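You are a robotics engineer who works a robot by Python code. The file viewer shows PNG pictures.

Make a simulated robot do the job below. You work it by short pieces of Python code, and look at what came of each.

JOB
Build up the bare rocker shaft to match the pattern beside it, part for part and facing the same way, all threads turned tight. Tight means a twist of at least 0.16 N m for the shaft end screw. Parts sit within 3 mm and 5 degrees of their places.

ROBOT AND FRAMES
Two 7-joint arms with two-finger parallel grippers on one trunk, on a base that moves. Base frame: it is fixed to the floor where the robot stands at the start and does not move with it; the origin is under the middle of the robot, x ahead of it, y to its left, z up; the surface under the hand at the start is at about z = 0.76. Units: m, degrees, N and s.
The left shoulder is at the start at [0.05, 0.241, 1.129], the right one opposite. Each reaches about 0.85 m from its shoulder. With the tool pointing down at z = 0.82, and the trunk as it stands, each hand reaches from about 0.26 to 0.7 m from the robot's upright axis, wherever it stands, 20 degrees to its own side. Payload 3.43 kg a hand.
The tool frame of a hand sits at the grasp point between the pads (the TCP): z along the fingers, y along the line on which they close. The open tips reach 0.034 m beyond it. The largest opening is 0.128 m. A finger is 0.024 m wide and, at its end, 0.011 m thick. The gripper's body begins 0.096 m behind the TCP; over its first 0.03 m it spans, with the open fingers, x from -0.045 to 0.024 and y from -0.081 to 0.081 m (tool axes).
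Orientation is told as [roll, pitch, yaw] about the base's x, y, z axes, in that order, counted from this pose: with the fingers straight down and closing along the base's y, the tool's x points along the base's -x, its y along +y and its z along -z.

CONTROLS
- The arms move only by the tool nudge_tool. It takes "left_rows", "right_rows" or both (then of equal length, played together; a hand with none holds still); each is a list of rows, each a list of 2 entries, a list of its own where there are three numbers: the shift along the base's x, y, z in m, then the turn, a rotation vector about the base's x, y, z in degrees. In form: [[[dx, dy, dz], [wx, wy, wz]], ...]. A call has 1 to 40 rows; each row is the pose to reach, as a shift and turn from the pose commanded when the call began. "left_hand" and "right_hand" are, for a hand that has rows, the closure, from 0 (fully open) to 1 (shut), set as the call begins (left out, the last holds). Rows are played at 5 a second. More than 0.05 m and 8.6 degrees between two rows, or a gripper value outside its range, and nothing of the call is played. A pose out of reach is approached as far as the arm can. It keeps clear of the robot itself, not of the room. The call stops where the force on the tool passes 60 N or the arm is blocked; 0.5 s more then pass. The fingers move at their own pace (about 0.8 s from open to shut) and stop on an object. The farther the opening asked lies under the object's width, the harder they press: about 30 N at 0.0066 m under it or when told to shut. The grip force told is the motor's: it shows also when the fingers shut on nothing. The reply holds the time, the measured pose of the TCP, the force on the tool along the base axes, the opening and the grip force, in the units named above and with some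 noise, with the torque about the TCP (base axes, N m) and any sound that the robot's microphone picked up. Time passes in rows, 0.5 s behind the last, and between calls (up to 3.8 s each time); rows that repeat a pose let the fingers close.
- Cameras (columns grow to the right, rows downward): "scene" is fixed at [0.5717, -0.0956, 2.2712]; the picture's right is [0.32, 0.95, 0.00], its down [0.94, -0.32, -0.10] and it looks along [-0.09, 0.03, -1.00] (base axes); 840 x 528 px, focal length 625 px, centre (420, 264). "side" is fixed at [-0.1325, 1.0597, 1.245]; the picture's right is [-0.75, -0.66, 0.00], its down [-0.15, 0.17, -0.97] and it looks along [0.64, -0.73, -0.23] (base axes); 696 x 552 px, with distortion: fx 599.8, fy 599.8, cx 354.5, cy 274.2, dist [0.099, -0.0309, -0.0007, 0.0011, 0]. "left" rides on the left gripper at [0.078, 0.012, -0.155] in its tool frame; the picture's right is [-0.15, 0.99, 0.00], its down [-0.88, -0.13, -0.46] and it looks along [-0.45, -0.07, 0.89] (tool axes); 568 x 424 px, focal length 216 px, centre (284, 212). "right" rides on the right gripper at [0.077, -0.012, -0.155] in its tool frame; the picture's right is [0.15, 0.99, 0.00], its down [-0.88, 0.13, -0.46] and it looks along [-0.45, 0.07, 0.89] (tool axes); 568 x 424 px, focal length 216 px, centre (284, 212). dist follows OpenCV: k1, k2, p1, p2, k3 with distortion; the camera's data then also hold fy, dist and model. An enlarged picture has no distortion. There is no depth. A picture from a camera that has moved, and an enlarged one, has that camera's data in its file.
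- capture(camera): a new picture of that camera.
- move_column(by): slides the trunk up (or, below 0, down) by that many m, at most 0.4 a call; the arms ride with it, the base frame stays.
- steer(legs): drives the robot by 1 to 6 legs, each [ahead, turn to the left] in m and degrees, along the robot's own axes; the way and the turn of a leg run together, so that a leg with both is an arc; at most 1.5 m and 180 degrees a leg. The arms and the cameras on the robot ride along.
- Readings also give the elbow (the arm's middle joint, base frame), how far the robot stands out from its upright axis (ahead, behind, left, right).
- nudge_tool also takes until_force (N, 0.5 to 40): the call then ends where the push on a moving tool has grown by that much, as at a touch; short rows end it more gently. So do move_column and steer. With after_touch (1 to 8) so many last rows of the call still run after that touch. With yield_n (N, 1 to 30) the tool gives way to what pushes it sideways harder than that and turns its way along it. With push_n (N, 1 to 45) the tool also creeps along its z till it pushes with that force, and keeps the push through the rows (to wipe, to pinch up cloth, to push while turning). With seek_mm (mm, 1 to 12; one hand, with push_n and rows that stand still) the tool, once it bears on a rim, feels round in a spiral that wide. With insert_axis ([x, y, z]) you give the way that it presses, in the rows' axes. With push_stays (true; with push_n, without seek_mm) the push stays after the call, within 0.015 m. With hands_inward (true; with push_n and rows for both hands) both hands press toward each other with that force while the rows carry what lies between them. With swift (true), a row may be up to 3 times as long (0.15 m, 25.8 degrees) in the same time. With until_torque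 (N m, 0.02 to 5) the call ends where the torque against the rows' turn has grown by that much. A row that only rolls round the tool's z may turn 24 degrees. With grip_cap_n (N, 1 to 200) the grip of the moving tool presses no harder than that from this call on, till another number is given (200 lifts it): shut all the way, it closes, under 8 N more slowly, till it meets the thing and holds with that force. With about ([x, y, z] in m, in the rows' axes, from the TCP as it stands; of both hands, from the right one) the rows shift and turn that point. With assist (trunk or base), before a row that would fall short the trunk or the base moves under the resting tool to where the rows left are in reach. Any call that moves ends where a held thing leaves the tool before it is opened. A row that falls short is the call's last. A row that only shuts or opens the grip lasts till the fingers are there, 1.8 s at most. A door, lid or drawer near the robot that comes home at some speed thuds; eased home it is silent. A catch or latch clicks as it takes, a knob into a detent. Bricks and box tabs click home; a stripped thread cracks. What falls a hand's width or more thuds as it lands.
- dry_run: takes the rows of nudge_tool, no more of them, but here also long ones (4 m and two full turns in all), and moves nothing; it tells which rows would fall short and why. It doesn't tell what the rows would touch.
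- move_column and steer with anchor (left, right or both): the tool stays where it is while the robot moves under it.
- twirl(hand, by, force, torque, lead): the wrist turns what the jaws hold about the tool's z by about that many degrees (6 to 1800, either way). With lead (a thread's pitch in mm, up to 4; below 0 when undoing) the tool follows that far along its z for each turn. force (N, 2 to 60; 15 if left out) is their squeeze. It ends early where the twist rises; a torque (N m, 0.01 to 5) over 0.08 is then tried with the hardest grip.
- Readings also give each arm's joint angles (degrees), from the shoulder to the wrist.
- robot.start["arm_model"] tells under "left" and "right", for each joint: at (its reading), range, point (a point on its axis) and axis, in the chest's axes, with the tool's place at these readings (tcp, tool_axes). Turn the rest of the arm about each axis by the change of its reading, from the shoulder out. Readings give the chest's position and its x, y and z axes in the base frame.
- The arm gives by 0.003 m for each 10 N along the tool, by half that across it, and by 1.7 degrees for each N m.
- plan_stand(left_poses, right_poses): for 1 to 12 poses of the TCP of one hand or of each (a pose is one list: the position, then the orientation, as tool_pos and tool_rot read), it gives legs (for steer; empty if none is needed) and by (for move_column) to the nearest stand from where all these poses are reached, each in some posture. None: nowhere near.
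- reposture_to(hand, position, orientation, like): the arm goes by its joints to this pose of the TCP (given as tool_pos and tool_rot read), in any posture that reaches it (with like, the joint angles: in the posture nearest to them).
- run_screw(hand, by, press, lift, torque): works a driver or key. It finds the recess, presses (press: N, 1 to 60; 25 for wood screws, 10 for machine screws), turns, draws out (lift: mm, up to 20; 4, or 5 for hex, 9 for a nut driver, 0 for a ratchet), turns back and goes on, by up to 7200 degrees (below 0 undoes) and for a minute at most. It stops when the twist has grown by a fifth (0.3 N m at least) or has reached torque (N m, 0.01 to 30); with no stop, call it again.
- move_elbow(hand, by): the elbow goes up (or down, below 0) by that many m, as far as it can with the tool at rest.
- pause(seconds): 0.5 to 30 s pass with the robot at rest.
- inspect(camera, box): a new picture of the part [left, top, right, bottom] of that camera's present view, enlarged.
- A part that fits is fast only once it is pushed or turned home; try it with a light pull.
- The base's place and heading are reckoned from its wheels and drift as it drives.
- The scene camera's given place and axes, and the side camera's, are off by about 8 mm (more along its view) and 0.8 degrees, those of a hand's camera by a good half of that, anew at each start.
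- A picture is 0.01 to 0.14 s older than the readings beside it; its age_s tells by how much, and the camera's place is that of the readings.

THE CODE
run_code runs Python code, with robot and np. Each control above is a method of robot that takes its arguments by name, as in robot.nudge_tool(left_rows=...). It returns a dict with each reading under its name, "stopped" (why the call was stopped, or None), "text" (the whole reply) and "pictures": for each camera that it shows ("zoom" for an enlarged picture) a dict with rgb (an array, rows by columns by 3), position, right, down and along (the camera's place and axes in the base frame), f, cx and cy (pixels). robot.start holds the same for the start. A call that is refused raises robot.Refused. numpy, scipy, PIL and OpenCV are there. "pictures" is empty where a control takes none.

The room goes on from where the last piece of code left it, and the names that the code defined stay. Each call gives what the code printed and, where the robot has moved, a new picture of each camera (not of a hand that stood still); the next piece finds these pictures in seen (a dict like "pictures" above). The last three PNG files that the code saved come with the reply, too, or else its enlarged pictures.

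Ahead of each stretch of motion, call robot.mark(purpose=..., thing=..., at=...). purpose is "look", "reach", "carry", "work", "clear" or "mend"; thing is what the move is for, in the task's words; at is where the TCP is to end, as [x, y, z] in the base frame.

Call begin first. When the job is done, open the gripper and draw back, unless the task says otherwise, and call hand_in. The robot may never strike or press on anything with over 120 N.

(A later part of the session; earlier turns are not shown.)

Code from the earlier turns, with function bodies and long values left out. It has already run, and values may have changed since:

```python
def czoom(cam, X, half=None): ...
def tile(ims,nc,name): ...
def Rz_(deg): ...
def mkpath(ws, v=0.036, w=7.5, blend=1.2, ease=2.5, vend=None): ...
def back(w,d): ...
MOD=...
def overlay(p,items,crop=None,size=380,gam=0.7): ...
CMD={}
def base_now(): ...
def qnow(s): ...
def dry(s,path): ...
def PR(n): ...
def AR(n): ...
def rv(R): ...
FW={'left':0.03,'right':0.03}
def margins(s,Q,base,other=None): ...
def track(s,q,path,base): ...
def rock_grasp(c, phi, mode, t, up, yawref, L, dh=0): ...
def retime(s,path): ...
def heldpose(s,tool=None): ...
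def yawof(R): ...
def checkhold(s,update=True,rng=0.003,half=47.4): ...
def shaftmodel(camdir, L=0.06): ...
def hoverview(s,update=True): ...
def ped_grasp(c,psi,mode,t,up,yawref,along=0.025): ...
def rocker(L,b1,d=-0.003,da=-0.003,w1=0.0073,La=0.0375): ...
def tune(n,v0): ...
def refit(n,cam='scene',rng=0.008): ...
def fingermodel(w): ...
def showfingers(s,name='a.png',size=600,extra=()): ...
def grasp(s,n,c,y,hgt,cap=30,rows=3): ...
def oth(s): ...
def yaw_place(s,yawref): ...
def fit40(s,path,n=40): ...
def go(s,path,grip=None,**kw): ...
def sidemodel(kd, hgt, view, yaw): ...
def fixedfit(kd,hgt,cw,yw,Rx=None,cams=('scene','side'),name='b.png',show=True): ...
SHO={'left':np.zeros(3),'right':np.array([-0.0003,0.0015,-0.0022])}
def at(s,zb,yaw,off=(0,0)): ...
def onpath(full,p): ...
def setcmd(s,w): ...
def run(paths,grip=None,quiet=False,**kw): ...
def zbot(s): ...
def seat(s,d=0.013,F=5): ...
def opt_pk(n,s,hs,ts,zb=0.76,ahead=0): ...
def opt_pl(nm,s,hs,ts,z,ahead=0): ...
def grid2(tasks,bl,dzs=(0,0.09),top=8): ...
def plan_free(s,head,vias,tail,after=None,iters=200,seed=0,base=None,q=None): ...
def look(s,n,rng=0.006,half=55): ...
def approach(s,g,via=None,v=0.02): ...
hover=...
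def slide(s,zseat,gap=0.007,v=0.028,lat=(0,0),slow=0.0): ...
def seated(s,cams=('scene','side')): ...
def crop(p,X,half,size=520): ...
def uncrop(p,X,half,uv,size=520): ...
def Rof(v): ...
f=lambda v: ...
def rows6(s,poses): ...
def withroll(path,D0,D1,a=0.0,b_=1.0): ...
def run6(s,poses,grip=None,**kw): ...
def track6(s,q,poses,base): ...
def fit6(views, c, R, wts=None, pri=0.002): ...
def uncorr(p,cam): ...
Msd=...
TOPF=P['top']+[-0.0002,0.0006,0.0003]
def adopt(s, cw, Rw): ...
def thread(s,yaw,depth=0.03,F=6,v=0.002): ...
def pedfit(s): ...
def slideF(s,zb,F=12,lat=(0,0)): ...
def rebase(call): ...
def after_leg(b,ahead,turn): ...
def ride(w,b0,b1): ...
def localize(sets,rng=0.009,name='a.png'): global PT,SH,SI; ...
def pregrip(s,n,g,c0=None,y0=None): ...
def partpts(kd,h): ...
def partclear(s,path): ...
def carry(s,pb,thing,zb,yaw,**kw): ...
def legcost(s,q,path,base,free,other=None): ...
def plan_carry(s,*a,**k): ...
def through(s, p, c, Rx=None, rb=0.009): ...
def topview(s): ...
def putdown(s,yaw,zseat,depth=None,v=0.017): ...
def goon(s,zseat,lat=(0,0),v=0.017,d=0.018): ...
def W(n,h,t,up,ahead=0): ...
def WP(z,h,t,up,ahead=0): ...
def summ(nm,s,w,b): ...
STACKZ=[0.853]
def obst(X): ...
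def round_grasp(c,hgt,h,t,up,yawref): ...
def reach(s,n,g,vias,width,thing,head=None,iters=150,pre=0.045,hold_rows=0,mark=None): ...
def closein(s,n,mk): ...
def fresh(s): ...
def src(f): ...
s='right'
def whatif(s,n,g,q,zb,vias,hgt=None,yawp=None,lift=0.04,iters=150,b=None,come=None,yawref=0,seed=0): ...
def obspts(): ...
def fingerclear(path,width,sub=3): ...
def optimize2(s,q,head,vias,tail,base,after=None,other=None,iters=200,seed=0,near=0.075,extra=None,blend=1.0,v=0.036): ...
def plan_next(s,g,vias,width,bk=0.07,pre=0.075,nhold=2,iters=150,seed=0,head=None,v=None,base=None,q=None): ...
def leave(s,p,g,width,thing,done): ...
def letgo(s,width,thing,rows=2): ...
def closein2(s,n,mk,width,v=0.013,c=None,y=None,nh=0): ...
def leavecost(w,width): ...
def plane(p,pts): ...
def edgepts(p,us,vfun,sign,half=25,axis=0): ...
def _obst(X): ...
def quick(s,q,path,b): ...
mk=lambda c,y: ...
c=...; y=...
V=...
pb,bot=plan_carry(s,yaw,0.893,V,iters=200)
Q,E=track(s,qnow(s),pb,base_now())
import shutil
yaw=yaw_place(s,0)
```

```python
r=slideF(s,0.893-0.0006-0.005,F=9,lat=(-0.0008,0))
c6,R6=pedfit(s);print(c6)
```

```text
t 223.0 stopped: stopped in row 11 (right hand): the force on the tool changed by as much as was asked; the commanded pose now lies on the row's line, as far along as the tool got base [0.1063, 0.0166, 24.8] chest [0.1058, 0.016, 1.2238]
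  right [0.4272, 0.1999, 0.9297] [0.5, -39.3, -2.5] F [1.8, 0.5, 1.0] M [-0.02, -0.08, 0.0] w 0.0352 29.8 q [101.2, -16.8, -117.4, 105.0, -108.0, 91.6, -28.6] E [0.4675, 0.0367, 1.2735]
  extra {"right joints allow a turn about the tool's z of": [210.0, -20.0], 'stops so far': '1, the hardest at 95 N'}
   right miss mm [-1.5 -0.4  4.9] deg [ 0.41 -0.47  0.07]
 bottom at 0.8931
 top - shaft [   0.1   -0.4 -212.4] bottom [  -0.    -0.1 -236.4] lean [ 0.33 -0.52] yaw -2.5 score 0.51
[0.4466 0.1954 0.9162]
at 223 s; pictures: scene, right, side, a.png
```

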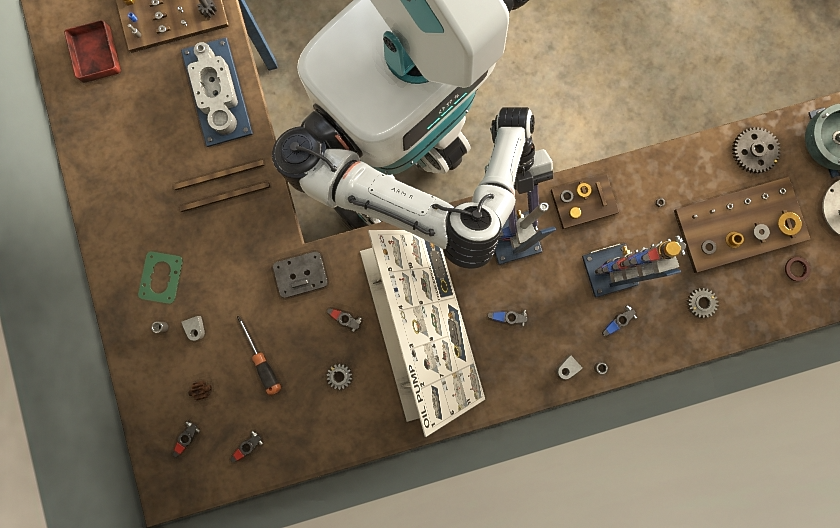

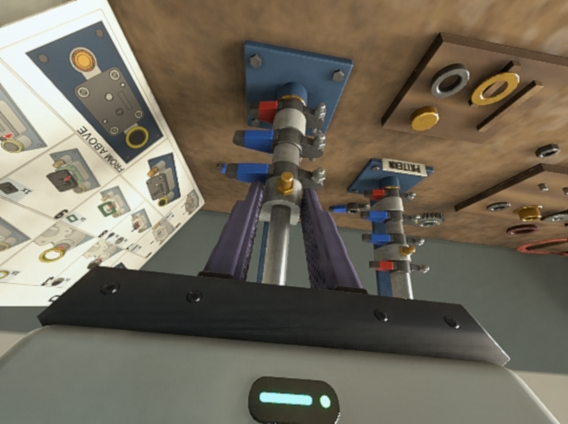

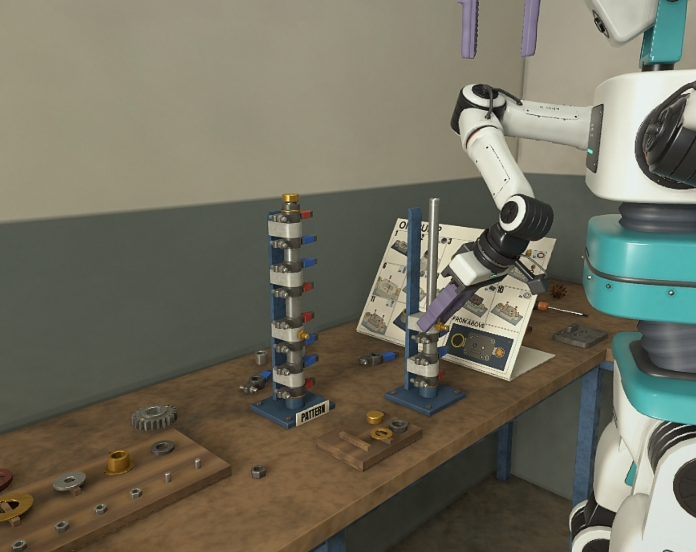

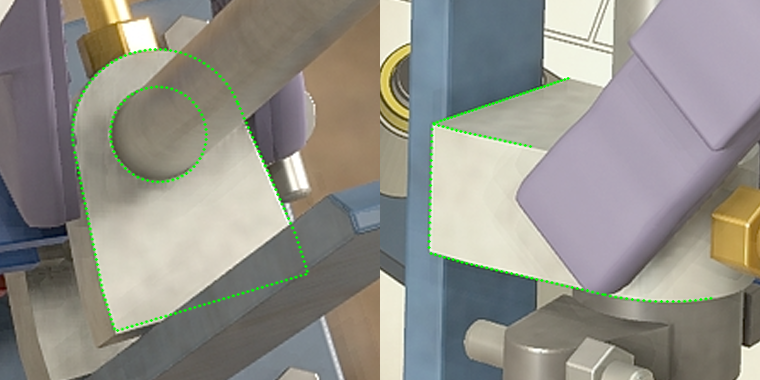

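```python
STACKZ[0]=0.917;b=base_now();print(b)
FW[s]=0.024
for t,up in((33,False),(36,False),(40,False),(38,True),(42,True)):
    g=rock_grasp(PR('R2'),AR('R2'),180,t,up,0,0.047);summ('R2 pick t%d %s'%(t,up),s,g,b)
    for z in(0.917,0.971,1.05,1.142): summ('    place %.3f'%z,s,WP(z,87.3,t,up),b)
for t in(36,39):
    g=rock_grasp(PR('R4'),AR('R4'),90,t,False,0,0.047);summ('R4 pick t%d'%t,s,g,b)
    g=rock_grasp(PR('R3'),AR('R3'),90,t,False,0,0.047);summ('R3 pick t%d'%t,s,g,b)
for t in(0,15,25,35):
    g=rock_grasp(PR('R3'),AR('R3'),0,t,False,0,0.047);summ('R3 mode0 t%d'%t,s,g,b)
    for z in(1.095,1.142): summ('    place %.3f'%z,s,WP(z,-92.7,t,False),b)
```

```text
(0.1058, 0.016, np.float64(24.835167555264906), 1.2238)
R2 pick t33 False board 0.066 out+ 1.9 n5 [34, 103, -104, 125, 137, 16, -69] | out- 1.9 n5 [52, 104, -119, 125, -31, -13, 96] | in+ 1.9 n19 [-29, -2, 52, 125, -130, 86, 121]
    place 0.917 shaft 0.010 out+ 1.9 n16 [72, 34, -87, 125, -123, 64, -148] | out- 1.9 n16 [72, 34, -87, 125, 57, -64, 32]
    place 0.971 post 0.021 out+ 1.7 n18 [68, 32, -72, 127, -117, 77, -152] | out- 1.7 n18 [68, 32, -72, 127, 63, -77, 28]
    place 1.050 shaft 0.060 out+ 1.8 n19 [73, 27, -60, 126, -107, 88, -152] | out- 1.8 n20 [73, 27, -60, 126, 73, -88, 28]
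    place 1.142 self 0.131 out+ 2.2 n17 [93, 28, -62, 119, -90, 86, -150] | out- 2.5 n21 [93, 28, -62, 119, 90, -86, 30]
R2 pick t36 False board 0.071 out+ 2.1 n5 [48, 103, -118, 123, 124, 16, -59] | out- 2.1 n5 [48, 103, -118, 123, -56, -16, 121] | in+ 2.1 n18 [-32, -2, 51, 123, -125, 82, 120]
    place 0.917 shaft 0.020 out+ 1.7 n15 [71, 36, -88, 127, -126, 61, -148] | out- 1.7 n15 [71, 36, -88, 127, 54, -61, 32]
    place 0.971 post 0.027 out+ 1.5 n17 [66, 34, -71, 129, -119, 74, -152] | out- 1.5 n17 [66, 34, -71, 129, 61, -74, 28]
    place 1.050 shaft 0.062 out+ 1.6 n20 [67, 27, -55, 128, -110, 89, -153] | out- 1.6 n20 [67, 27, -55, 128, 70, -89, 27]
    place 1.142 self 0.127 out+ 2.2 n17 [84, 25, -53, 122, -96, 92, -150] | out- 2.2 n20 [84, 25, -53, 122, 84, -92, 30]
R2 pick t40 False table 0.078 out+ 2.3 n5 [48, 103, -122, 121, 105, 21, -42] | out- 2.3 n5 [48, 103, -122, 121, -75, -21, 138] | in+ 2.3 n17 [-38, 1, 49, 121, -117, 73, 119]
    place 0.917 shaft 0.033 out+ 1.5 n13 [69, 39, -88, 129, -130, 56, -147] | out- 1.5 n14 [69, 39, -88, 129, 50, -56, 33]
    place 0.971 post 0.037 out+ 1.3 n17 [59, 36, -66, 131, -123, 73, -155] | out- 1.3 n17 [59, 36, -66, 131, 57, -73, 25]
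    place 1.050 shaft 0.065 out+ 1.3 n19 [65, 30, -55, 131, -113, 85, -154] | out- 1.3 n19 [65, 30, -55, 131, 67, -85, 26]
    place 1.142 self 0.123 out+ 1.9 n19 [78, 26, -48, 125, -99, 92, -150] | out- 1.9 n21 [78, 26, -48, 125, 81, -92, 30]
R2 pick t38 True board 0.088 out+ 2.2 n5 [39, 102, -113, 122, 112, 20, 133] | out- 2.2 n5 [39, 102, -113, 122, -68, -20, -47] | in+ 2.2 n15 [-35, 0, 50, 122, -121, 78, -61]
    place 0.917 shaft 0.008 out+ 1.6 n14 [70, 38, -88, 128, -128, 58, 32] | out- 1.6 n14 [70, 38, -88, 128, 52, -58, -148]
    place 0.971 shaft 0.041 out+ 1.4 n17 [60, 34, -66, 130, -122, 75, 25] | out- 1.4 n17 [60, 34, -66, 130, 58, -75, -155]
    place 1.050 shaft 0.067 out+ 1.4 n19 [66, 29, -55, 130, -112, 87, 27] | out- 1.4 n19 [66, 29, -55, 130, 68, -87, -153]
    place 1.142 self 0.117 out+ 2.0 n22 [79, 24, -48, 124, -99, 94, 30] | out- 2.0 n18 [79, 24, -48, 124, 81, -94, -150]
R2 pick t42 True table 0.085 out+ 2.4 n6 [39, 101, -117, 120, 99, 26, 144] | out- 2.4 n6 [39, 101, -117, 120, -81, -26, -36] | in+ 2.4 n14 [-41, 3, 47, 120, -113, 69, -62]
    place 0.917 shaft 0.022 out+ 1.4 n12 [68, 41, -88, 130, -132, 54, 33] | out- 1.4 n13 [68, 41, -88, 130, 48, -54, -147]
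    place 0.971 shaft 0.047 out+ 1.2 n16 [57, 37, -66, 132, -125, 70, 24] | out- 1.2 n16 [57, 37, -66, 132, 55, -70, -156]
    place 1.050 shaft 0.072 out+ 1.1 n20 [59, 29, -50, 133, -116, 87, 24] | out- 1.1 n20 [59, 29, -50, 133, 64, -87, -156]
    place 1.142 self 0.113 out+ 1.7 n23 [74, 24, -44, 127, -102, 94, 29] | out- 1.7 n19 [74, 24, -44, 127, 78, -94, -151]
R4 pick t36 table 0.091 out+ 3.2 n19 [-13, 64, 17, 34, -69, 56, 105] | out- 3.2 n12 [-13, 64, 17, 34, 111, -56, -75] | in+ 3.2 n28 [8, 50, 62, 34, -131, 74, 101]
R3 pick t36 none
R4 pick t39 table 0.081 out+ 3.1 n20 [-14, 63, 18, 33, -65, 55, 101] | out- 3.1 n13 [-14, 63, 18, 33, 115, -55, -79] | in+ 3.1 n26 [8, 49, 67, 33, -132, 74, 98]
R3 pick t39 none
R3 mode0 t0 none
    place 1.095 shaft 0.098 out+ 3.1 n18 [125, 8, -103, 93, -56, 82, 15] | out- 1.5 n8 [107, 9, -83, 93, 107, -99, -157]
    place 1.142 shaft 0.144 out+ 3.0 n17 [132, 7, -105, 88, -48, 85, 11] | out- 1.2 n6 [115, 8, -84, 88, 114, -100, -160]
R3 mode0 t15 wall 0.091 out- 0.9 n22 [21, 66, 16, 11, 48, -60, 4]
    place 1.095 shaft 0.098 out+ 1.8 n13 [124, -4, -107, 76, -50, 97, 10] | out- 0.8 n2 [112, -2, -92, 76, 116, -107, -163]
    place 1.142 shaft 0.144 out+ 1.6 n11 [132, -6, -112, 71, -40, 99, 3] | out- 0.5 n0 [119, -3, -92, 71, 122, -110, -167]
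R3 mode0 t25 wall 0.108 out+ 2.6 n12 [-34, 77, 4, 46, -91, 38, -146] | out- 4.4 n12 [-14, 86, -39, 46, 115, -29, 30] | in+ 2.5 n29 [59, 48, 122, 46, 113, 48, 147]
    place 1.095 shaft 0.098 out+ 0.9 n5 [125, -14, -115, 64, -43, 105, 3]
    place 1.142 shaft 0.141 out+ 0.6 n1 [132, -17, -120, 59, -34, 108, -3]
R3 mode0 t35 table 0.094 out+ 3.5 n6 [49, 91, -112, 60, -104, 14, -103] | out- 3.5 n6 [49, 91, -112, 60, 76, -14, 77] | in+ 3.0 n32 [-36, 60, 31, 60, -133, 43, -134]
    place 1.095 none
    place 1.142 none
at 223 s; pictures: none, as the robot has not moved
```

```python
w=CMD[s]['w'].copy();hd=[w,back(w,0.035),np.array([0.392,0.19,0.985,-2.5,32])]
VV=[0.018,0.024,0.036,0.036,0.036,0.036,0.025]
for t in(35,):
  g=rock_grasp(PR('R2'),AR('R2'),180,t,False,0,0.047);print(g.round(3))
  for V in ([[0.40,0.08,1.04,0,20],[0.48,-0.10,1.16,10,15],[0.47,-0.30,1.06,35,25]],
            [[0.42,0.08,1.06,-10,22],[0.52,-0.12,1.16,-20,15],[0.50,-0.32,1.04,10,20]],
            [[0.42,0.08,1.06,10,22],[0.55,-0.12,1.17,40,20],[0.50,-0.33,1.04,45,30]]):
    p=plan_next(s,g,V,0.046,iters=0,head=hd,nhold=3,v=VV)
    Q,E=track(s,qnow(s),p,b)
  print(np.c_[p.round(3),Q.round(0)])
```

```text
[ 0.5   -0.256  0.797 43.151 35.   ]
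 cost 191.9 [[0.4, 0.08, 1.04, 0.0, 20.0], [0.48, -0.1, 1.16, 10.0, 15.0], [0.47, -0.3, 1.06, 35.0, 25.0]]
 n=34 err 0.0984 jm [26.  6.  0.  0. 26.  0.  0.] dq 60 end [  92.  118. -147.  124. -138.   13. -169.] E [ 0.24 -0.49  1.2 ] {'h_shaft': (0.038, 0), 'f_shaft': (0.004, 0), 'f_post': (-0.019, 0), 'f_table': (0.002, 33), 'a_self': (0.03, 6), 'h_self': (-0.008, 9)}
 finger gap mm [ 13.  14.  14.  14.  14.  13.  13.  11.  11.  10.  12.  14.  20.  31.  36.  36.  41.  51.  63.  77.  92. 107. 123. 139. 155.]
 cost 84.3 [[0.42, 0.08, 1.06, -10.0, 22.0], [0.52, -0.12, 1.16, -20.0, 15.0], [0.5, -0.32, 1.04, 10.0, 20.0]]
 n=35 err 0.0424 jm [50.  0.  0.  0. 26.  5.  0.] dq 52 end [  92.  118. -147.  124. -138.   13. -169.] E [ 0.24 -0.49  1.2 ] {'h_shaft': (0.031, 6), 'f_shaft': (0.004, 0), 'f_post': (-0.019, 0), 'f_table': (0.002, 34), 'a_self': (0.032, 3), 'h_self': (0.014, 5)}
 finger gap mm [ 13.  14.  14.  14.  14.  13.  13.  11.  11.   8.   8.   7.  13.  24.  21.  20.  30.  42.  55.  67.  80.  92. 105. 119. 134.]
 cost 218.7 [[0.42, 0.08, 1.06, 10.0, 22.0], [0.55, -0.12, 1.17, 40.0, 20.0], [0.5, -0.33, 1.04, 45.0, 30.0]]
 n=35 err 0.1165 jm [14.  6.  0.  0. 26.  0.  0.] dq 60 end [  92.  118. -147.  124. -138.   13. -169.] E [ 0.24 -0.49  1.2 ] {'h_shaft': (0.038, 0), 'f_shaft': (0.004, 0), 'f_post': (-0.019, 0), 'f_table': (0.002, 34), 'a_self': (0.031, 4), 'h_self': (0.002, 7)}
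 finger gap mm [ 13.  14.  14.  14.  14.  13.  13.  11.  11.   9.  10.  10.  15.  24.  36.  38.  45.  55.  68.  82.  97. 112. 128. 144. 160.]
[[   0.428    0.2      0.93    -2.499   38.851  101.     -17.    -117.     105.    -108.      91.     -29.   ]
 [   0.428    0.2      0.93    -2.499   38.851  101.     -17.    -117.     105.    -108.      91.     -29.   ]
 [   0.428    0.2      0.93    -2.499   38.851  101.     -17.    -117.     105.    -108.      91.     -29.   ]
 [   0.425    0.2      0.933   -2.499   38.798  101.     -17.    -117.     105.    -107.      92.     -29.   ]
 [   0.419    0.2      0.941   -2.494   38.547  102.     -17.    -115.     106.    -106.      93.     -29.   ]
 [   0.409    0.198    0.956   -2.419   37.371  104.     -16.    -112.     107.    -104.      94.     -29.   ]
 [   0.401    0.19     0.974   -1.924   34.679  105.     -13.    -109.     110.    -101.      94.     -30.   ]
 [   0.399    0.173    0.993   -0.379   31.343  107.      -8.    -105.     116.     -99.      94.     -32.   ]
 [   0.403    0.148    1.013    2.296   28.344  109.      -1.    -102.     123.     -97.      93.     -35.   ]
 [   0.41     0.12     1.033    5.514   25.72   111.       8.     -99.     129.     -94.      92.     -40.   ]
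 [   0.42     0.091    1.051    8.966   23.553  113.      17.     -96.     135.     -92.      91.     -47.   ]
 [   0.433    0.063    1.069   12.705   22.212  114.      26.     -94.     139.     -89.      91.     -56.   ]
 [   0.449    0.036    1.084   16.693   21.607  115.      36.     -92.     142.     -87.      91.     -67.   ]
 [   0.467    0.008    1.1     20.776   21.285  117.      47.     -90.     143.     -84.      91.     -79.   ]
 [   0.484   -0.019    1.115   24.875   21.008  117.      57.     -88.     144.     -82.      92.     -93.   ]
 [   0.502   -0.047    1.13    28.972   20.737  118.      66.     -86.     142.     -79.      93.    -107.   ]
 [   0.52    -0.074    1.144   33.011   20.494  119.      73.     -84.     139.     -76.      95.    -121.   ]
 [   0.534   -0.102    1.155   36.679   20.437  120.      80.     -83.     136.     -75.      96.    -133.   ]
 [   0.541   -0.13     1.155   39.329   20.891  120.      86.     -82.     135.     -74.      97.    -143.   ]
 [   0.54    -0.159    1.144   40.782   21.944  119.      95.     -83.     137.     -75.      97.    -151.   ]
 [   0.533   -0.189    1.127   41.634   23.299  119.     104.     -83.     139.     -76.      96.    -160.   ]
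 [   0.526   -0.219    1.109   42.358   24.718  119.     114.     -85.     140.     -77.      95.    -169.   ]
 [   0.519   -0.249    1.09    43.07    26.142  156.     124.    -109.     141.     -84.     115.    -172.   ]
 [   0.512   -0.278    1.071   43.763   27.561  152.     127.    -105.     142.     -84.     115.    -172.   ]
 [   0.505   -0.304    1.051   44.336   28.95   149.     129.    -103.     144.     -85.     115.    -172.   ]
 [   0.496   -0.318    1.026   44.572   30.25   148.     131.    -104.     144.     -87.     115.    -172.   ]
 [   0.486   -0.32     0.996   44.408   31.445  139.     131.    -105.     144.     -89.     107.    -172.   ]
 [   0.475   -0.315    0.963   44.041   32.581   99.     128.     -94.     144.     -92.      75.    -172.   ]
 [   0.465   -0.308    0.93    43.652   33.645   39.     133.     -75.     144.     -94.      26.    -172.   ]
 [   0.46    -0.301    0.9     43.348   34.468   35.     129.    -105.     135.    -124.     -10.    -172.   ]
 [   0.463   -0.293    0.876   43.199   34.869   48.     126.    -114.     133.    -128.      -3.    -172.   ]
 [   0.467   -0.287    0.863   43.16    34.975   56.     125.    -120.     132.    -130.       0.    -172.   ]
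 [   0.468   -0.285    0.859   43.151   35.      58.     124.    -121.     132.    -130.       1.    -172.   ]]
at 223 s; pictures: none, as the robot has not moved
```

```python
for t in(42,):
  g=rock_grasp(PR('R2'),AR('R2'),180,t,True,-130,0.047);print(g.round(3))
  p=plan_next(s,g,[[0.40,0.07,1.03,-8,12],[0.56,-0.10,1.15,-65,-5],[0.54,-0.33,1.02,-115,-25]],0.046,iters=250,head=hd,nhold=3,v=VV)
  pp=np.r_[p,mkpath([p[-1],g])];Q,E=track(s,qnow(s),pp,b);print(np.c_[pp.round(3),Q.round(0)])
  q,V=whatif(s,'R2',g,Q[-1],0.917,[[0.55,-0.30,1.05,-120,-30],[0.56,-0.02,1.2,-95,-35]],iters=200,yawref=-90)
```

```text
[   0.497   -0.259    0.796 -136.849  -42.   ]
 cost 25.7 [[0.359, 0.105, 0.971, -34.257, 14.31], [0.526, -0.104, 1.167, -101.817, -12.81], [0.586, -0.265, 1.039, -122.164, -18.642]]
 n=40 err 0.0005 jm [ 55.   0.   0.  10.  57.  15. 106.] dq 20 end [  80.  112. -147.  120.  -82.  -10.  -43.] E [ 0.28 -0.49  1.22] {'h_shaft': (0.03, 8), 'f_shaft': (0.004, 0), 'f_post': (-0.019, 0), 'f_table': (0.002, 39), 'a_self': (0.032, 3), 'h_self': (0.013, 5)}
 finger gap mm [13. 14. 14. 14. 14. 13. 13. 12. 13. 13. 16. 18. 21. 27. 34. 33. 26. 22. 23. 30. 37. 40. 42. 43. 52.]
[[   0.428    0.2      0.93    -2.499   38.851  101.     -17.    -117.     105.    -108.      91.     -29.   ]
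 [   0.428    0.2      0.93    -2.499   38.851  101.     -17.    -117.     105.    -108.      91.     -29.   ]
 [   0.428    0.2      0.93    -2.499   38.851  101.     -17.    -117.     105.    -108.      91.     -29.   ]
 [   0.425    0.2      0.932   -2.501   38.8    101.     -17.    -117.     105.    -107.      92.     -29.   ]
 [   0.419    0.2      0.941   -2.51    38.558  102.     -17.    -115.     105.    -106.      93.     -29.   ]
 [   0.409    0.199    0.955   -2.643   37.441  103.     -16.    -112.     107.    -104.      94.     -29.   ]
 [   0.399    0.193    0.969   -3.508   34.766  104.     -14.    -109.     109.    -101.      95.     -29.   ]
 [   0.391    0.182    0.978   -6.272   31.098  104.     -12.    -106.     111.     -98.      95.     -27.   ]
 [   0.383    0.167    0.98   -11.225   27.366  104.      -9.    -104.     112.     -95.      95.     -24.   ]
 [   0.377    0.151    0.978  -17.301   23.777  102.      -6.    -103.     115.     -92.      95.     -19.   ]
 [   0.371    0.134    0.976  -23.64    20.249  101.      -3.    -102.     117.     -90.      94.     -13.   ]
 [   0.367    0.116    0.976  -30.049   16.822  100.       2.    -101.     121.     -89.      92.      -7.   ]
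 [   0.371    0.097    0.983  -36.578   13.643  100.       7.    -100.     124.     -87.      91.      -3.   ]
 [   0.382    0.077    0.998  -43.244   10.75   101.      15.     -98.     128.     -84.      91.      -1.   ]
 [   0.398    0.057    1.016  -49.979    8.003  103.      23.     -95.     130.     -81.      90.       1.   ]
 [   0.415    0.036    1.036  -56.73     5.289  104.      32.     -93.     132.     -78.      91.       1.   ]
 [   0.431    0.015    1.056  -63.482    2.579  106.      41.     -91.     133.     -74.      91.       1.   ]
 [   0.448   -0.006    1.075  -70.234   -0.132  108.      49.     -89.     134.     -71.      92.       0.   ]
 [   0.465   -0.027    1.095  -76.986   -2.842  110.      56.     -87.     133.     -68.      94.       0.   ]
 [   0.481   -0.048    1.115  -83.734   -5.55   112.      63.     -85.     132.     -66.      96.      -0.   ]
 [   0.498   -0.069    1.133  -90.414   -8.224  114.      69.     -84.     130.     -65.      98.      -0.   ]
 [   0.514   -0.091    1.147  -96.7    -10.695  115.      75.     -83.     128.     -64.      99.       0.   ]
 [   0.527   -0.114    1.149 -101.96   -12.642  115.      80.     -83.     127.     -65.     100.      -1.   ]
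 [   0.539   -0.139    1.137 -106.037  -13.982  114.      86.     -83.     127.     -68.      99.      -3.   ]
 [   0.549   -0.165    1.118 -109.505  -15.01   112.      92.     -85.     128.     -71.      97.      -7.   ]
 [   0.559   -0.191    1.098 -112.835  -15.971  111.      98.     -87.     127.     -75.      95.     -10.   ]
 [   0.568   -0.217    1.076 -116.137  -16.964  109.     103.     -89.     126.     -78.      92.     -14.   ]
 [   0.574   -0.241    1.055 -119.346  -18.22   108.     108.     -92.     125.     -80.      88.     -18.   ]
 [   0.571   -0.26     1.033 -122.286  -20.238  106.     114.     -95.     126.     -82.      83.     -20.   ]
 [   0.556   -0.273    1.009 -124.879  -23.237  106.     122.     -99.     128.     -84.      77.     -23.   ]
 [   0.535   -0.281    0.984 -127.275  -26.798  105.     131.    -104.     132.     -87.      71.     -28.   ]
 [   0.512   -0.289    0.959 -129.619  -30.501  105.     140.    -109.     134.     -88.      65.     -33.   ]
 [   0.489   -0.296    0.934 -131.94   -34.192  101.     147.    -114.     134.     -87.      56.     -41.   ]
 [   0.468   -0.302    0.909 -134.118  -37.656   87.     147.    -120.     133.     -78.      36.     -53.   ]
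 [   0.456   -0.304    0.886 -135.778  -40.296   85.     147.    -127.     130.     -71.      28.     -64.   ]
 [   0.455   -0.3      0.867 -136.582  -41.575   88.     147.    -133.     128.     -72.      26.     -66.   ]
 [   0.459   -0.295    0.855 -136.798  -41.918   90.     145.    -135.     127.     -74.      23.     -65.   ]
 [   0.46    -0.293    0.851 -136.849  -42.      90.     144.    -136.     127.     -74.      23.     -65.   ]
 [   0.463   -0.29     0.846 -136.849  -42.      91.     143.    -138.     126.     -75.      21.     -64.   ]
 [   0.472   -0.282    0.833 -136.849  -42.      92.     138.    -141.     125.     -78.      17.     -60.   ]
 [   0.485   -0.27     0.814 -136.849  -42.      93.     131.    -146.     123.     -84.      10.     -52.   ]
 [   0.493   -0.262    0.801 -136.849  -42.      83.     116.    -147.     121.     -85.      -7.     -43.   ]
 [   0.497   -0.259    0.796 -136.849  -42.      80.     112.    -147.     120.     -82.     -10.     -43.   ]]
 carry cost 7.9 [[0.56, -0.258, 1.081, -109.767, -46.022], [0.548, -0.09, 1.192, -93.22, -48.535]] yaw -92.6
 n=26 err 0.0006 jm [ 70.  13.   2.  13.  74.  45. 112.] dq 14 end [100.  38. -72. 127. -90.  68.  32.] E [ 0.55 -0.24  1.27] {'f_shaft': (0.018, 25), 'f_post': (0.033, 25), 'f_table': (0.009, 0)}
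 n=9 err 0.0001 jm [ 71.  62.  54.  11.  31.  48. 136.] dq 7 end [  72.   41.  -93.  130. -133.   51.   36.] E [ 0.54 -0.25  1.15] {'h_shaft': (0.024, 8), 'f_shaft': (0.002, 8), 'h_post': (0.042, 8), 'f_post': (-0.007, 2)}
 part clearance {'shaft': (0.012, 25), 'post': (0.038, 25), 'board': (0.051, 5)}
at 223 s; pictures: none, as the robot has not moved
```

```python
for t,up,yr in((38,False,0),(42,True,-160)):
  g=rock_grasp(PR('R4'),AR('R4'),90,t,up,yr,0.047);print(g.round(3))
  V=[[0.40,0.07,1.03,-8,12],[0.56,-0.10,1.16,-5,10],[0.62,-0.42,1.04,10,25]] if not up else [[0.40,0.07,1.03,-8,12],[0.56,-0.10,1.15,-65,-5],[0.62,-0.42,1.04,-125,-25]]
  p=plan_next(s,g,V,0.046,iters=200,head=hd,nhold=3,v=VV)
  pp=np.r_[p,mkpath([p[-1],g])];Q,E=track(s,qnow(s),pp,b);print(np.c_[pp.round(3),Q.round(0)][::2])
  FW[s]=0.05
  q,V=whatif(s,'R4',g,Q[-1],0.917,[[0.65,-0.42,1.05,g[3]-8,g[4]*0.7],[0.60,-0.08,1.2,g[3]-20,g[4]*0.7]],iters=150,yawref=g[3])
```

```text
[ 0.706 -0.567  0.797 22.666 38.   ]
 cost 27.4 [[0.401, 0.122, 1.024, 12.608, 16.32], [0.599, -0.109, 1.244, 17.015, 8.2], [0.723, -0.325, 1.033, 6.542, 73.772]]
 n=44 err 0.0006 jm [47.  6. 23.  9.  8.  3. 34.] dq 18 end [  29.   80.  -98.   34. -156.  -47. -103.] E [ 0.41 -0.44  1.16] {'h_shaft': (0.035, 7), 'f_shaft': (0.004, 0), 'f_post': (-0.019, 0), 'f_table': (0.002, 43), 'a_self': (0.032, 3), 'h_self': (0.009, 5)}
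 finger gap mm [ 13.  14.  14.  14.  14.  13.  13.  12.  13.  12.  14.  15.  18.  22.  29.  30.  28.  28.  35.  47.  61.  76.  91. 107. 119.]
[[   0.428    0.2      0.93    -2.499   38.851  101.     -17.    -117.     105.    -108.      91.     -29.   ]
 [   0.428    0.2      0.93    -2.499   38.851  101.     -17.    -117.     105.    -108.      91.     -29.   ]
 [   0.419    0.2      0.941   -2.49    38.545  102.     -17.    -115.     106.    -106.      93.     -29.   ]
 [   0.4      0.191    0.972   -1.622   34.276  105.     -13.    -109.     110.    -101.      94.     -30.   ]
 [   0.397    0.157    1.003    4.752   24.649  107.       0.    -102.     121.     -97.      90.     -39.   ]
 [   0.413    0.112    1.035   11.793   16.939  109.      16.     -97.     129.     -90.      87.     -55.   ]
 [   0.447    0.068    1.075   13.626   14.435  112.      31.     -92.     132.     -83.      89.     -68.   ]
 [   0.485    0.024    1.117   14.473   12.884  116.      44.     -89.     130.     -77.      94.     -83.   ]
 [   0.523   -0.02     1.159   15.308   11.344  119.      53.     -86.     125.     -72.     100.     -97.   ]
 [   0.56    -0.064    1.2     16.133    9.862  121.      59.     -84.     116.     -70.     108.    -111.   ]
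 [   0.596   -0.108    1.227   16.414   11.137  123.      64.     -83.     109.     -72.     112.    -123.   ]
 [   0.625   -0.155    1.2     14.806   22.01   121.      77.     -84.     118.     -84.     105.    -129.   ]
 [   0.652   -0.202    1.154   12.536   36.244  116.      95.     -87.     130.    -100.      88.    -135.   ]
 [   0.679   -0.249    1.108   10.249   50.565  111.     112.     -98.     135.    -120.      64.    -138.   ]
 [   0.705   -0.296    1.062    8.119   64.293  111.     123.    -116.     131.    -146.      38.    -132.   ]
 [   0.713   -0.349    1.021    8.311   69.239  112.     128.    -124.     121.    -154.      20.    -133.   ]
 [   0.697   -0.409    0.988   11.553   62.65    85.     123.    -112.     110.    -140.       2.    -136.   ]
 [   0.679   -0.469    0.955   15.181   54.607   53.     118.    -101.      97.    -140.     -18.    -127.   ]
 [   0.661   -0.53     0.922   18.799   46.58    37.     112.     -97.      80.    -147.     -32.    -116.   ]
 [   0.65    -0.578    0.888   21.817   39.884   30.     104.     -98.      62.    -153.     -43.    -109.   ]
 [   0.661   -0.585    0.859   22.626   38.088   29.      97.     -98.      53.    -155.     -45.    -107.   ]
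 [   0.667   -0.583    0.85    22.666   38.      29.      95.     -98.      51.    -155.     -46.    -107.   ]
 [   0.692   -0.573    0.816   22.666   38.      29.      86.     -98.      41.    -156.     -46.    -105.   ]
 [   0.706   -0.567    0.797   22.666   38.      29.      80.     -98.      34.    -156.     -47.    -103.   ]]
 carry cost 22.7 [[0.593, -0.332, 1.047, 73.278, 44.426], [0.726, -0.023, 1.182, 31.953, 81.02]] yaw -2.6
 n=34 err 0.0007 jm [50. 14. 49.  2.  0.  0. 48.] dq 19 end [118.  -4. -84. 103. -90. 113. -49.] E [ 0.48 -0.03  1.37] {'f_shaft': (0.03, 32), 'f_table': (0.008, 0), 'h_self': (0.042, 33)}
 n=9 err 0.0008 jm [ 52.  12.  36.  35.  54.   2. 123.] dq 4 end [  98.  -11. -111.  107. -110.   98.  -33.] E [0.49 0.02 1.26] {'h_shaft': (0.03, 8), 'f_shaft': (0.02, 1), 'f_post': (0.001, 8), 'h_self': (0.041, 1)}
 part clearance {'shaft': (0.012, 33), 'post': (0.038, 33), 'board': (0.052, 15)}
[   0.704   -0.568    0.796 -157.334  -42.   ]
 cost 23.2 [[0.375, 0.09, 0.981, -16.93, 14.674], [0.517, -0.116, 1.133, -89.339, -2.026], [0.659, -0.385, 1.075, -122.981, -17.37]]
 n=42 err 0.0007 jm [ 1.  6.  0.  9. 57.  9. 90.] dq 9 end [ 169.  122. -147.   32.  -80.   60.  -82.] E [ 0.35 -0.43  1.07] {'h_shaft': (0.035, 6), 'f_shaft': (0.004, 0), 'f_post': (-0.019, 0), 'f_table': (0.002, 41), 'a_self': (0.032, 3), 'h_self': (0.007, 5)}
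 finger gap mm [ 13.  14.  14.  14.  14.  13.  12.  11.  12.  13.  16.  22.  33.  30.  26.  28.  39.  48.  56.  60.  63.  72.  84.  96. 109.]
[[   0.428    0.2      0.93    -2.499   38.851  101.     -17.    -117.     105.    -108.      91.     -29.   ]
 [   0.428    0.2      0.93    -2.499   38.851  101.     -17.    -117.     105.    -108.      91.     -29.   ]
 [   0.419    0.2      0.941   -2.508   38.54   102.     -17.    -115.     106.    -106.      93.     -29.   ]
 [   0.399    0.189    0.97    -3.344   34.11   104.     -14.    -109.     110.    -101.      94.     -29.   ]
 [   0.385    0.142    0.983   -9.566   23.855  104.      -3.    -103.     119.     -95.      93.     -25.   ]
 [   0.386    0.084    0.991  -20.546   14.884  103.      11.    -100.     129.     -90.      90.     -18.   ]
 [   0.41     0.04     1.018  -34.6     10.61   105.      26.     -97.     134.     -83.      91.     -14.   ]
 [   0.438   -0.002    1.049  -49.205    7.23   109.      41.     -94.     135.     -76.      92.     -12.   ]
 [   0.467   -0.043    1.079  -63.816    3.861  112.      54.     -93.     134.     -71.      96.     -11.   ]
 [   0.496   -0.085    1.11   -78.325    0.488  116.      66.     -91.     131.     -67.     100.     -10.   ]
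 [   0.526   -0.134    1.125  -90.646   -2.944  118.      77.     -90.     127.     -68.     104.     -11.   ]
 [   0.558   -0.194    1.116  -99.105   -6.483  117.      89.     -91.     122.     -73.     106.     -19.   ]
 [   0.591   -0.257    1.103 -106.909  -10.039  116.      97.     -92.     115.     -78.     104.     -28.   ]
 [   0.624   -0.319    1.089 -114.71   -13.604  116.     102.     -93.     104.     -81.     102.     -36.   ]
 [   0.651   -0.38     1.07  -122.637  -17.594  115.     105.     -95.      93.     -83.      97.     -42.   ]
 [   0.653   -0.435    1.029 -131.032  -23.154  115.     112.    -100.      87.     -83.      88.     -47.   ]
 [   0.647   -0.488    0.981 -139.597  -29.283  117.     118.    -106.      81.     -81.      78.     -53.   ]
 [   0.64    -0.541    0.933 -148.142  -35.41   122.     122.    -113.      71.     -77.      70.     -60.   ]
 [   0.64    -0.583    0.886 -155.309  -40.548  131.     124.    -121.      59.     -73.      64.     -69.   ]
 [   0.655   -0.588    0.855 -157.24   -41.933  140.     123.    -129.      52.     -72.      61.     -73.   ]
 [   0.662   -0.586    0.846 -157.334  -42.     143.     123.    -132.      49.     -72.      60.     -74.   ]
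 [   0.689   -0.574    0.814 -157.334  -42.     157.     121.    -144.      40.     -72.      58.     -78.   ]
 [   0.704   -0.568    0.796 -157.334  -42.     169.     122.    -147.      32.     -80.      60.     -82.   ]]
 carry cost 12.9 [[0.638, -0.412, 1.031, -165.334, -32.441], [0.62, -0.1, 1.171, -171.736, -29.215]] yaw -182.6
 n=31 err 0.0005 jm [ 4. 17.  1. 11. 64.  7. 39.] dq 12 end [126.  -6. -90. 104. -86. 107. 133.] E [ 0.45 -0.03  1.4 ] {'f_shaft': (0.03, 29), 'f_table': (0.008, 0), 'a_self': (0.044, 30), 'h_self': (0.043, 27)}
 n=9 err 0.0007 jm [44.  5. 30. 34. 59.  8. 19.] dq 4 end [ 106.  -18. -117.  107. -105.   92.  153.] E [0.46 0.04 1.29] {'h_shaft': (0.025, 8), 'f_shaft': (0.02, 1), 'f_post': (0.001, 8), 'a_self': (0.031, 8), 'h_self': (0.03, 7)}
 part clearance {'shaft': (0.012, 30), 'post': (0.038, 30)}
at 223 s; pictures: none, as the robot has not moved
```

```python
g=rock_grasp(PR('R4'),AR('R4'),90,42.5,True,-160,0.047)
for V in ([[0.39,0.075,1.01,-15,12],[0.52,-0.10,1.15,-80,-2],[0.66,-0.385,1.06,-123,-17]],[[0.39,0.075,1.01,-15,12],[0.54,-0.10,1.15,-75,0],[0.69,-0.40,1.02,-135,-10]],[[0.39,0.075,1.01,-15,12],[0.54,-0.10,1.15,-75,0],[0.70,-0.45,0.98,-145,-8]]):
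    p=plan_next(s,g,V,0.046,iters=0,head=hd,nhold=3,v=VV)
    print(len(p),dry(s,np.r_[p,g[None]]))
Q,E=track(s,qnow(s),np.r_[p,g[None]],b);D=margins(s,Q,b,oth(s));print({k:round(float(v.min()),3) for k,v in D.items()})
summ('pick',s,g,b)
```

```text
cost 25.4 [[0.39, 0.075, 1.01, -15.0, 12.0], [0.52, -0.1, 1.15, -80.0, -2.0], [0.66, -0.385, 1.06, -123.0, -17.0]]
 n=42 err 0.0007 jm [ 1.  6.  0. 10. 57.  9. 90.] dq 9 end [ 169.  122. -147.   32.  -79.   60.  -82.] E [ 0.35 -0.43  1.07] {'h_shaft': (0.028, 6), 'f_shaft': (0.004, 0), 'f_post': (-0.019, 0), 'f_table': (0.002, 41), 'a_self': (0.032, 3), 'h_self': (0.011, 5)}
 finger gap mm [ 13.  14.  14.  14.  14.  13.  12.  11.  11.  11.  13.  18.  28.  24.  19.  25.  39.  49.  58.  62.  68.  78.  91. 106. 119.]
40 every row is in reach
 cost 25.7 [[0.39, 0.075, 1.01, -15.0, 12.0], [0.54, -0.1, 1.15, -75.0, 0.0], [0.69, -0.4, 1.02, -135.0, -10.0]]
 n=41 err 0.0006 jm [ 1.  6.  0. 10. 57.  8. 90.] dq 10 end [ 169.  122. -147.   32.  -79.   60.  -82.] E [ 0.35 -0.43  1.07] {'h_shaft': (0.028, 6), 'f_shaft': (0.004, 0), 'f_post': (-0.019, 0), 'f_table': (0.002, 40), 'a_self': (0.032, 3), 'h_self': (0.011, 5)}
 finger gap mm [ 13.  14.  14.  14.  14.  13.  12.  11.  11.  11.  13.  18.  29.  23.  19.  26.  40.  50.  59.  63.  72.  85. 100. 114. 130.]
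39 every row is in reach
 cost 26.2 [[0.39, 0.075, 1.01, -15.0, 12.0], [0.54, -0.1, 1.15, -75.0, 0.0], [0.7, -0.45, 0.98, -145.0, -8.0]]
 n=42 err 0.0007 jm [ 1.  6.  0. 11. 57.  8. 90.] dq 12 end [ 169.  122. -147.   32.  -79.   60.  -82.] E [ 0.35 -0.43  1.07] {'h_shaft': (0.028, 6), 'f_shaft': (0.004, 0), 'f_post': (-0.019, 0), 'f_table': (0.002, 41), 'a_self': (0.033, 3), 'h_self': (0.011, 5)}
 finger gap mm [ 13.  14.  14.  14.  14.  13.  12.  11.  11.  10.  13.  16.  26.  25.  19.  23.  36.  47.  56.  61.  68.  79.  94. 107. 122.]
40 every row is in reach
{'a_shaft': 0.052, 'h_shaft': 0.028, 'f_shaft': 0.003, 'a_post': 0.094, 'h_post': 0.065, 'f_post': -0.022, 'a_pattern': 0.232, 'h_pattern': 0.176, 'f_pattern': 0.142, 'a_board': 0.175, 'h_board': 0.148, 'f_board': 0.057, 'a_table': 0.155, 'h_table': 0.084, 'f_table': 0.002, 'a_wall': 0.12, 'h_wall': 0.084, 'f_wall': 0.084, 'a_self': 0.033, 'h_self': 0.011, 'other': 0.264}
pick table 0.084 out+ 3.0 n21 [-15, 62, 19, 32, -60, 55, -84] | out- 3.0 n13 [-15, 62, 19, 32, 120, -55, 96] | in+ 3.0 n25 [9, 49, 72, 32, -132, 75, -87]
at 223 s; pictures: scene, side
```

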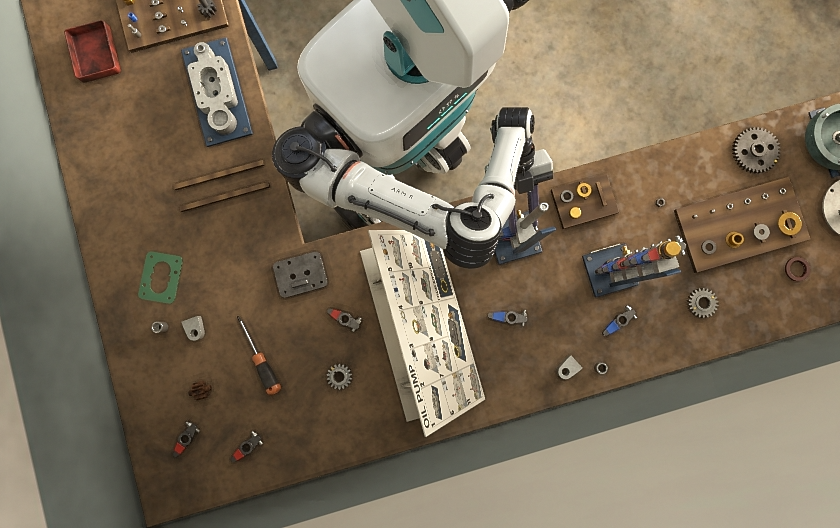

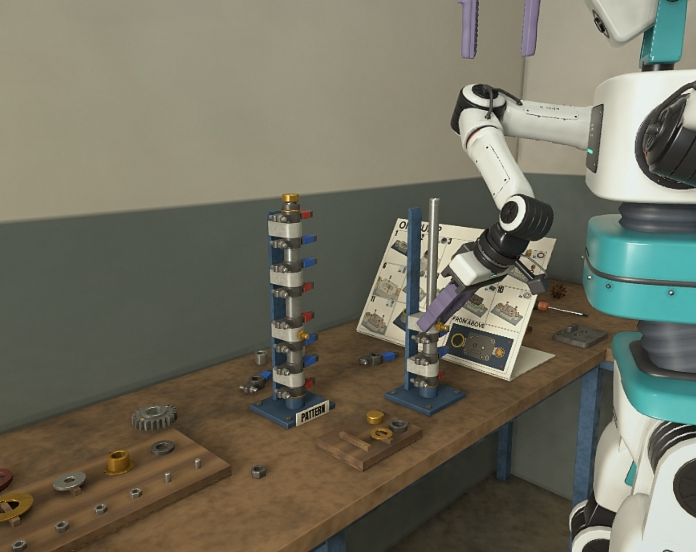

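```python
p=plan_next(s,g,[[0.39,0.075,1.01,-15,12],[0.54,-0.10,1.15,-75,0],[0.69,-0.40,1.02,-135,-10]],0.046,iters=0,head=hd,nhold=3,v=VV)
r=leave(s,p,g,0.046,'red rocker','oil pedestal')
c,y=look(s,'R4')
qa,qb=czoom('scene',np.r_[TOPF[:2],0.916]),czoom('side',np.r_[TOPF[:2],0.916])
c6,R6,sc=fit6([(qa,MOD['P']),(qb,Msd)],np.r_[TOPF[:2],0.916],Rz_(-2.8));print(c6,yawof(R6),np.degrees(R6[:2,2]))
tile([overlay(qa,[('P',c6,0,R6)],size=380),overlay(qb,[(Msd,c6,0,R6)],size=380)],2,'a.png')
```

```text
cost 25.7 [[0.39, 0.075, 1.01, -15.0, 12.0], [0.54, -0.1, 1.15, -75.0, 0.0], [0.69, -0.4, 1.02, -135.0, -10.0]]
 n=41 err 0.0006 jm [ 1.  6.  0. 10. 57.  8. 90.] dq 10 end [ 169.  122. -147.   32.  -79.   60.  -82.] E [ 0.35 -0.43  1.07] {'h_shaft': (0.028, 6), 'f_shaft': (0.004, 0), 'f_post': (-0.019, 0), 'f_table': (0.002, 40), 'a_self': (0.032, 3), 'h_self': (0.011, 5)}
 finger gap mm [ 13.  14.  14.  14.  14.  13.  12.  11.  11.  11.  13.  18.  29.  23.  19.  26.  40.  50.  59.  63.  72.  85. 100. 114. 130.]
39 every row is in reach
t 231.6 stopped: None base [0.1063, 0.0166, 24.8] chest [0.1053, 0.0159, 1.2245]
  right [0.6562, -0.5872, 0.8489] [0.6, 42.6, -156.9] F [-0.1, 0.5, 0.5] M [-0.02, -0.01, 0.02] w 0.0464 0.0 q [137.7, 122.0, -132.9, 50.6, -65.9, 57.5, -75.8] E [0.2841, -0.4676, 1.1031]
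  extra {"right joints allow a turn about the tool's z of": [260.0, -90.0], 'stops so far': '1, the hardest at 95 N'}
   right miss mm [-0.5 -0.3 -2.1] deg [-0.46 -0.25 -0.04]
  R4 seen vs map mm [3.2 1.7 0. ] yaw +0.5 score 0.69
[0.4467 0.1954 0.9161] -2.118564444407182 [ 0.2579 -0.2534]
at 232 s; pictures: scene, right, side, b.png, a.png
```

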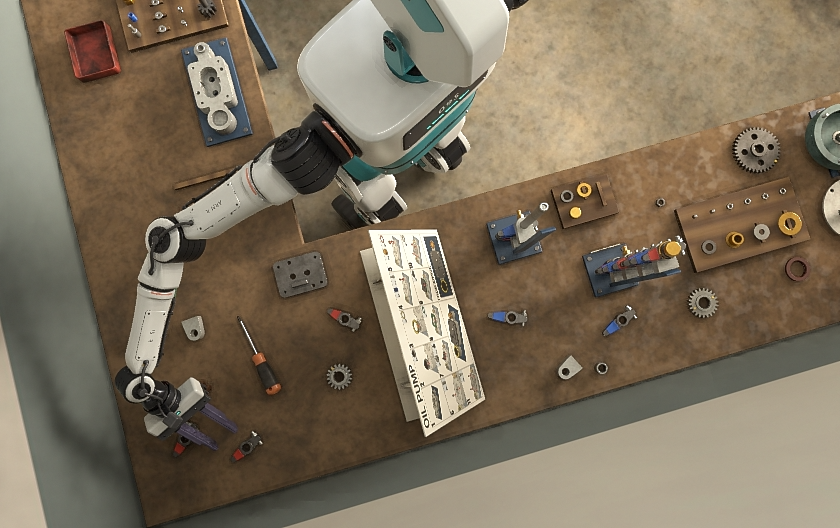

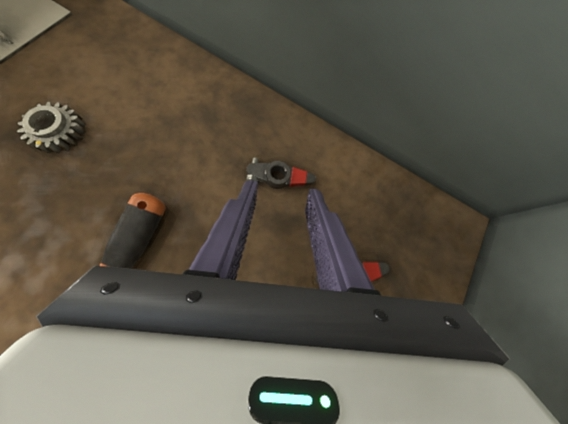

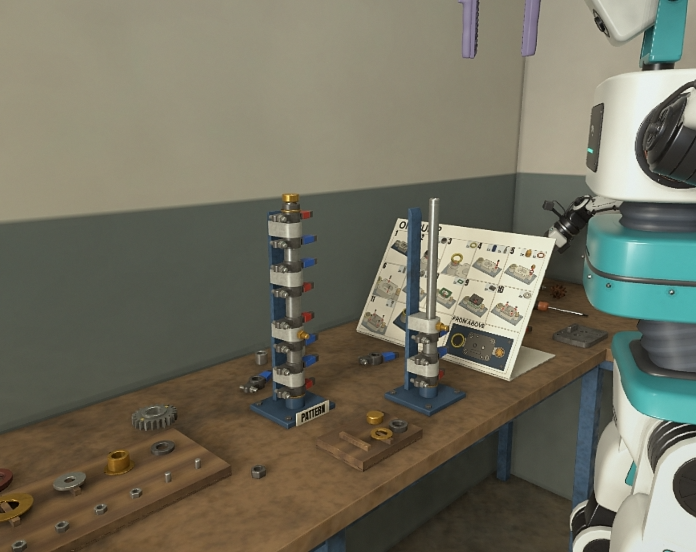

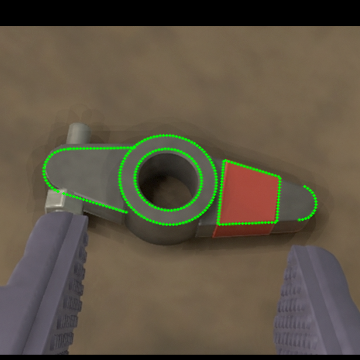

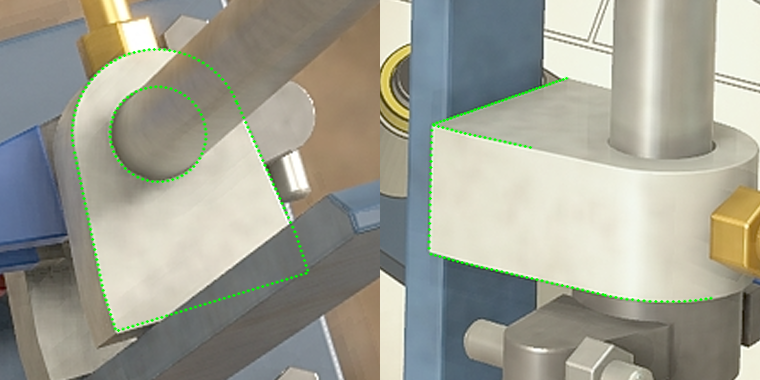

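```python
mk=lambda c,y:rock_grasp(c,y,90,42.5,True,-160,0.047)
c,y=closein2(s,'R4',mk,0.104,c=c,y=y)
```

```text
n=10 err 0.0015 jm [ 0. 25.  0. 29. 84. 55. 90.] dq 6 end [ 170.  122. -147.   32.  -80.   60.  -82.] E [ 0.35 -0.43  1.07] {'f_table': (0.004, 8)}
10 rows
t 233.7 stopped: None base [0.1063, 0.0166, 24.8] chest [0.1048, 0.0158, 1.2248]
  right [0.7052, -0.5676, 0.7967] [0.0, 42.9, -156.5] F [-1.0, -0.6, -0.9] M [-0.03, 0.0, 0.01] w 0.1034 0.1 q [170.1, 122.0, -147.8, 30.5, -78.1, 60.1, -83.8] E [0.3549, -0.4294, 1.0704]
  extra {"right joints allow a turn about the tool's z of": [250.0, -90.0], 'stops so far': '1, the hardest at 95 N'}
   right miss mm [-0.9 -0.9  0.1] deg [ 0.1  -0.48  0.1 ]
 seen vs planned mm [ 1.2 -0.9  0. ] yaw -0.2 score 0.63  hand off (along, closing, up) [ 1.6 -0.9  1.6] [ 0.1 -0.5]
at 234 s; pictures: scene, right, side, a.png
```

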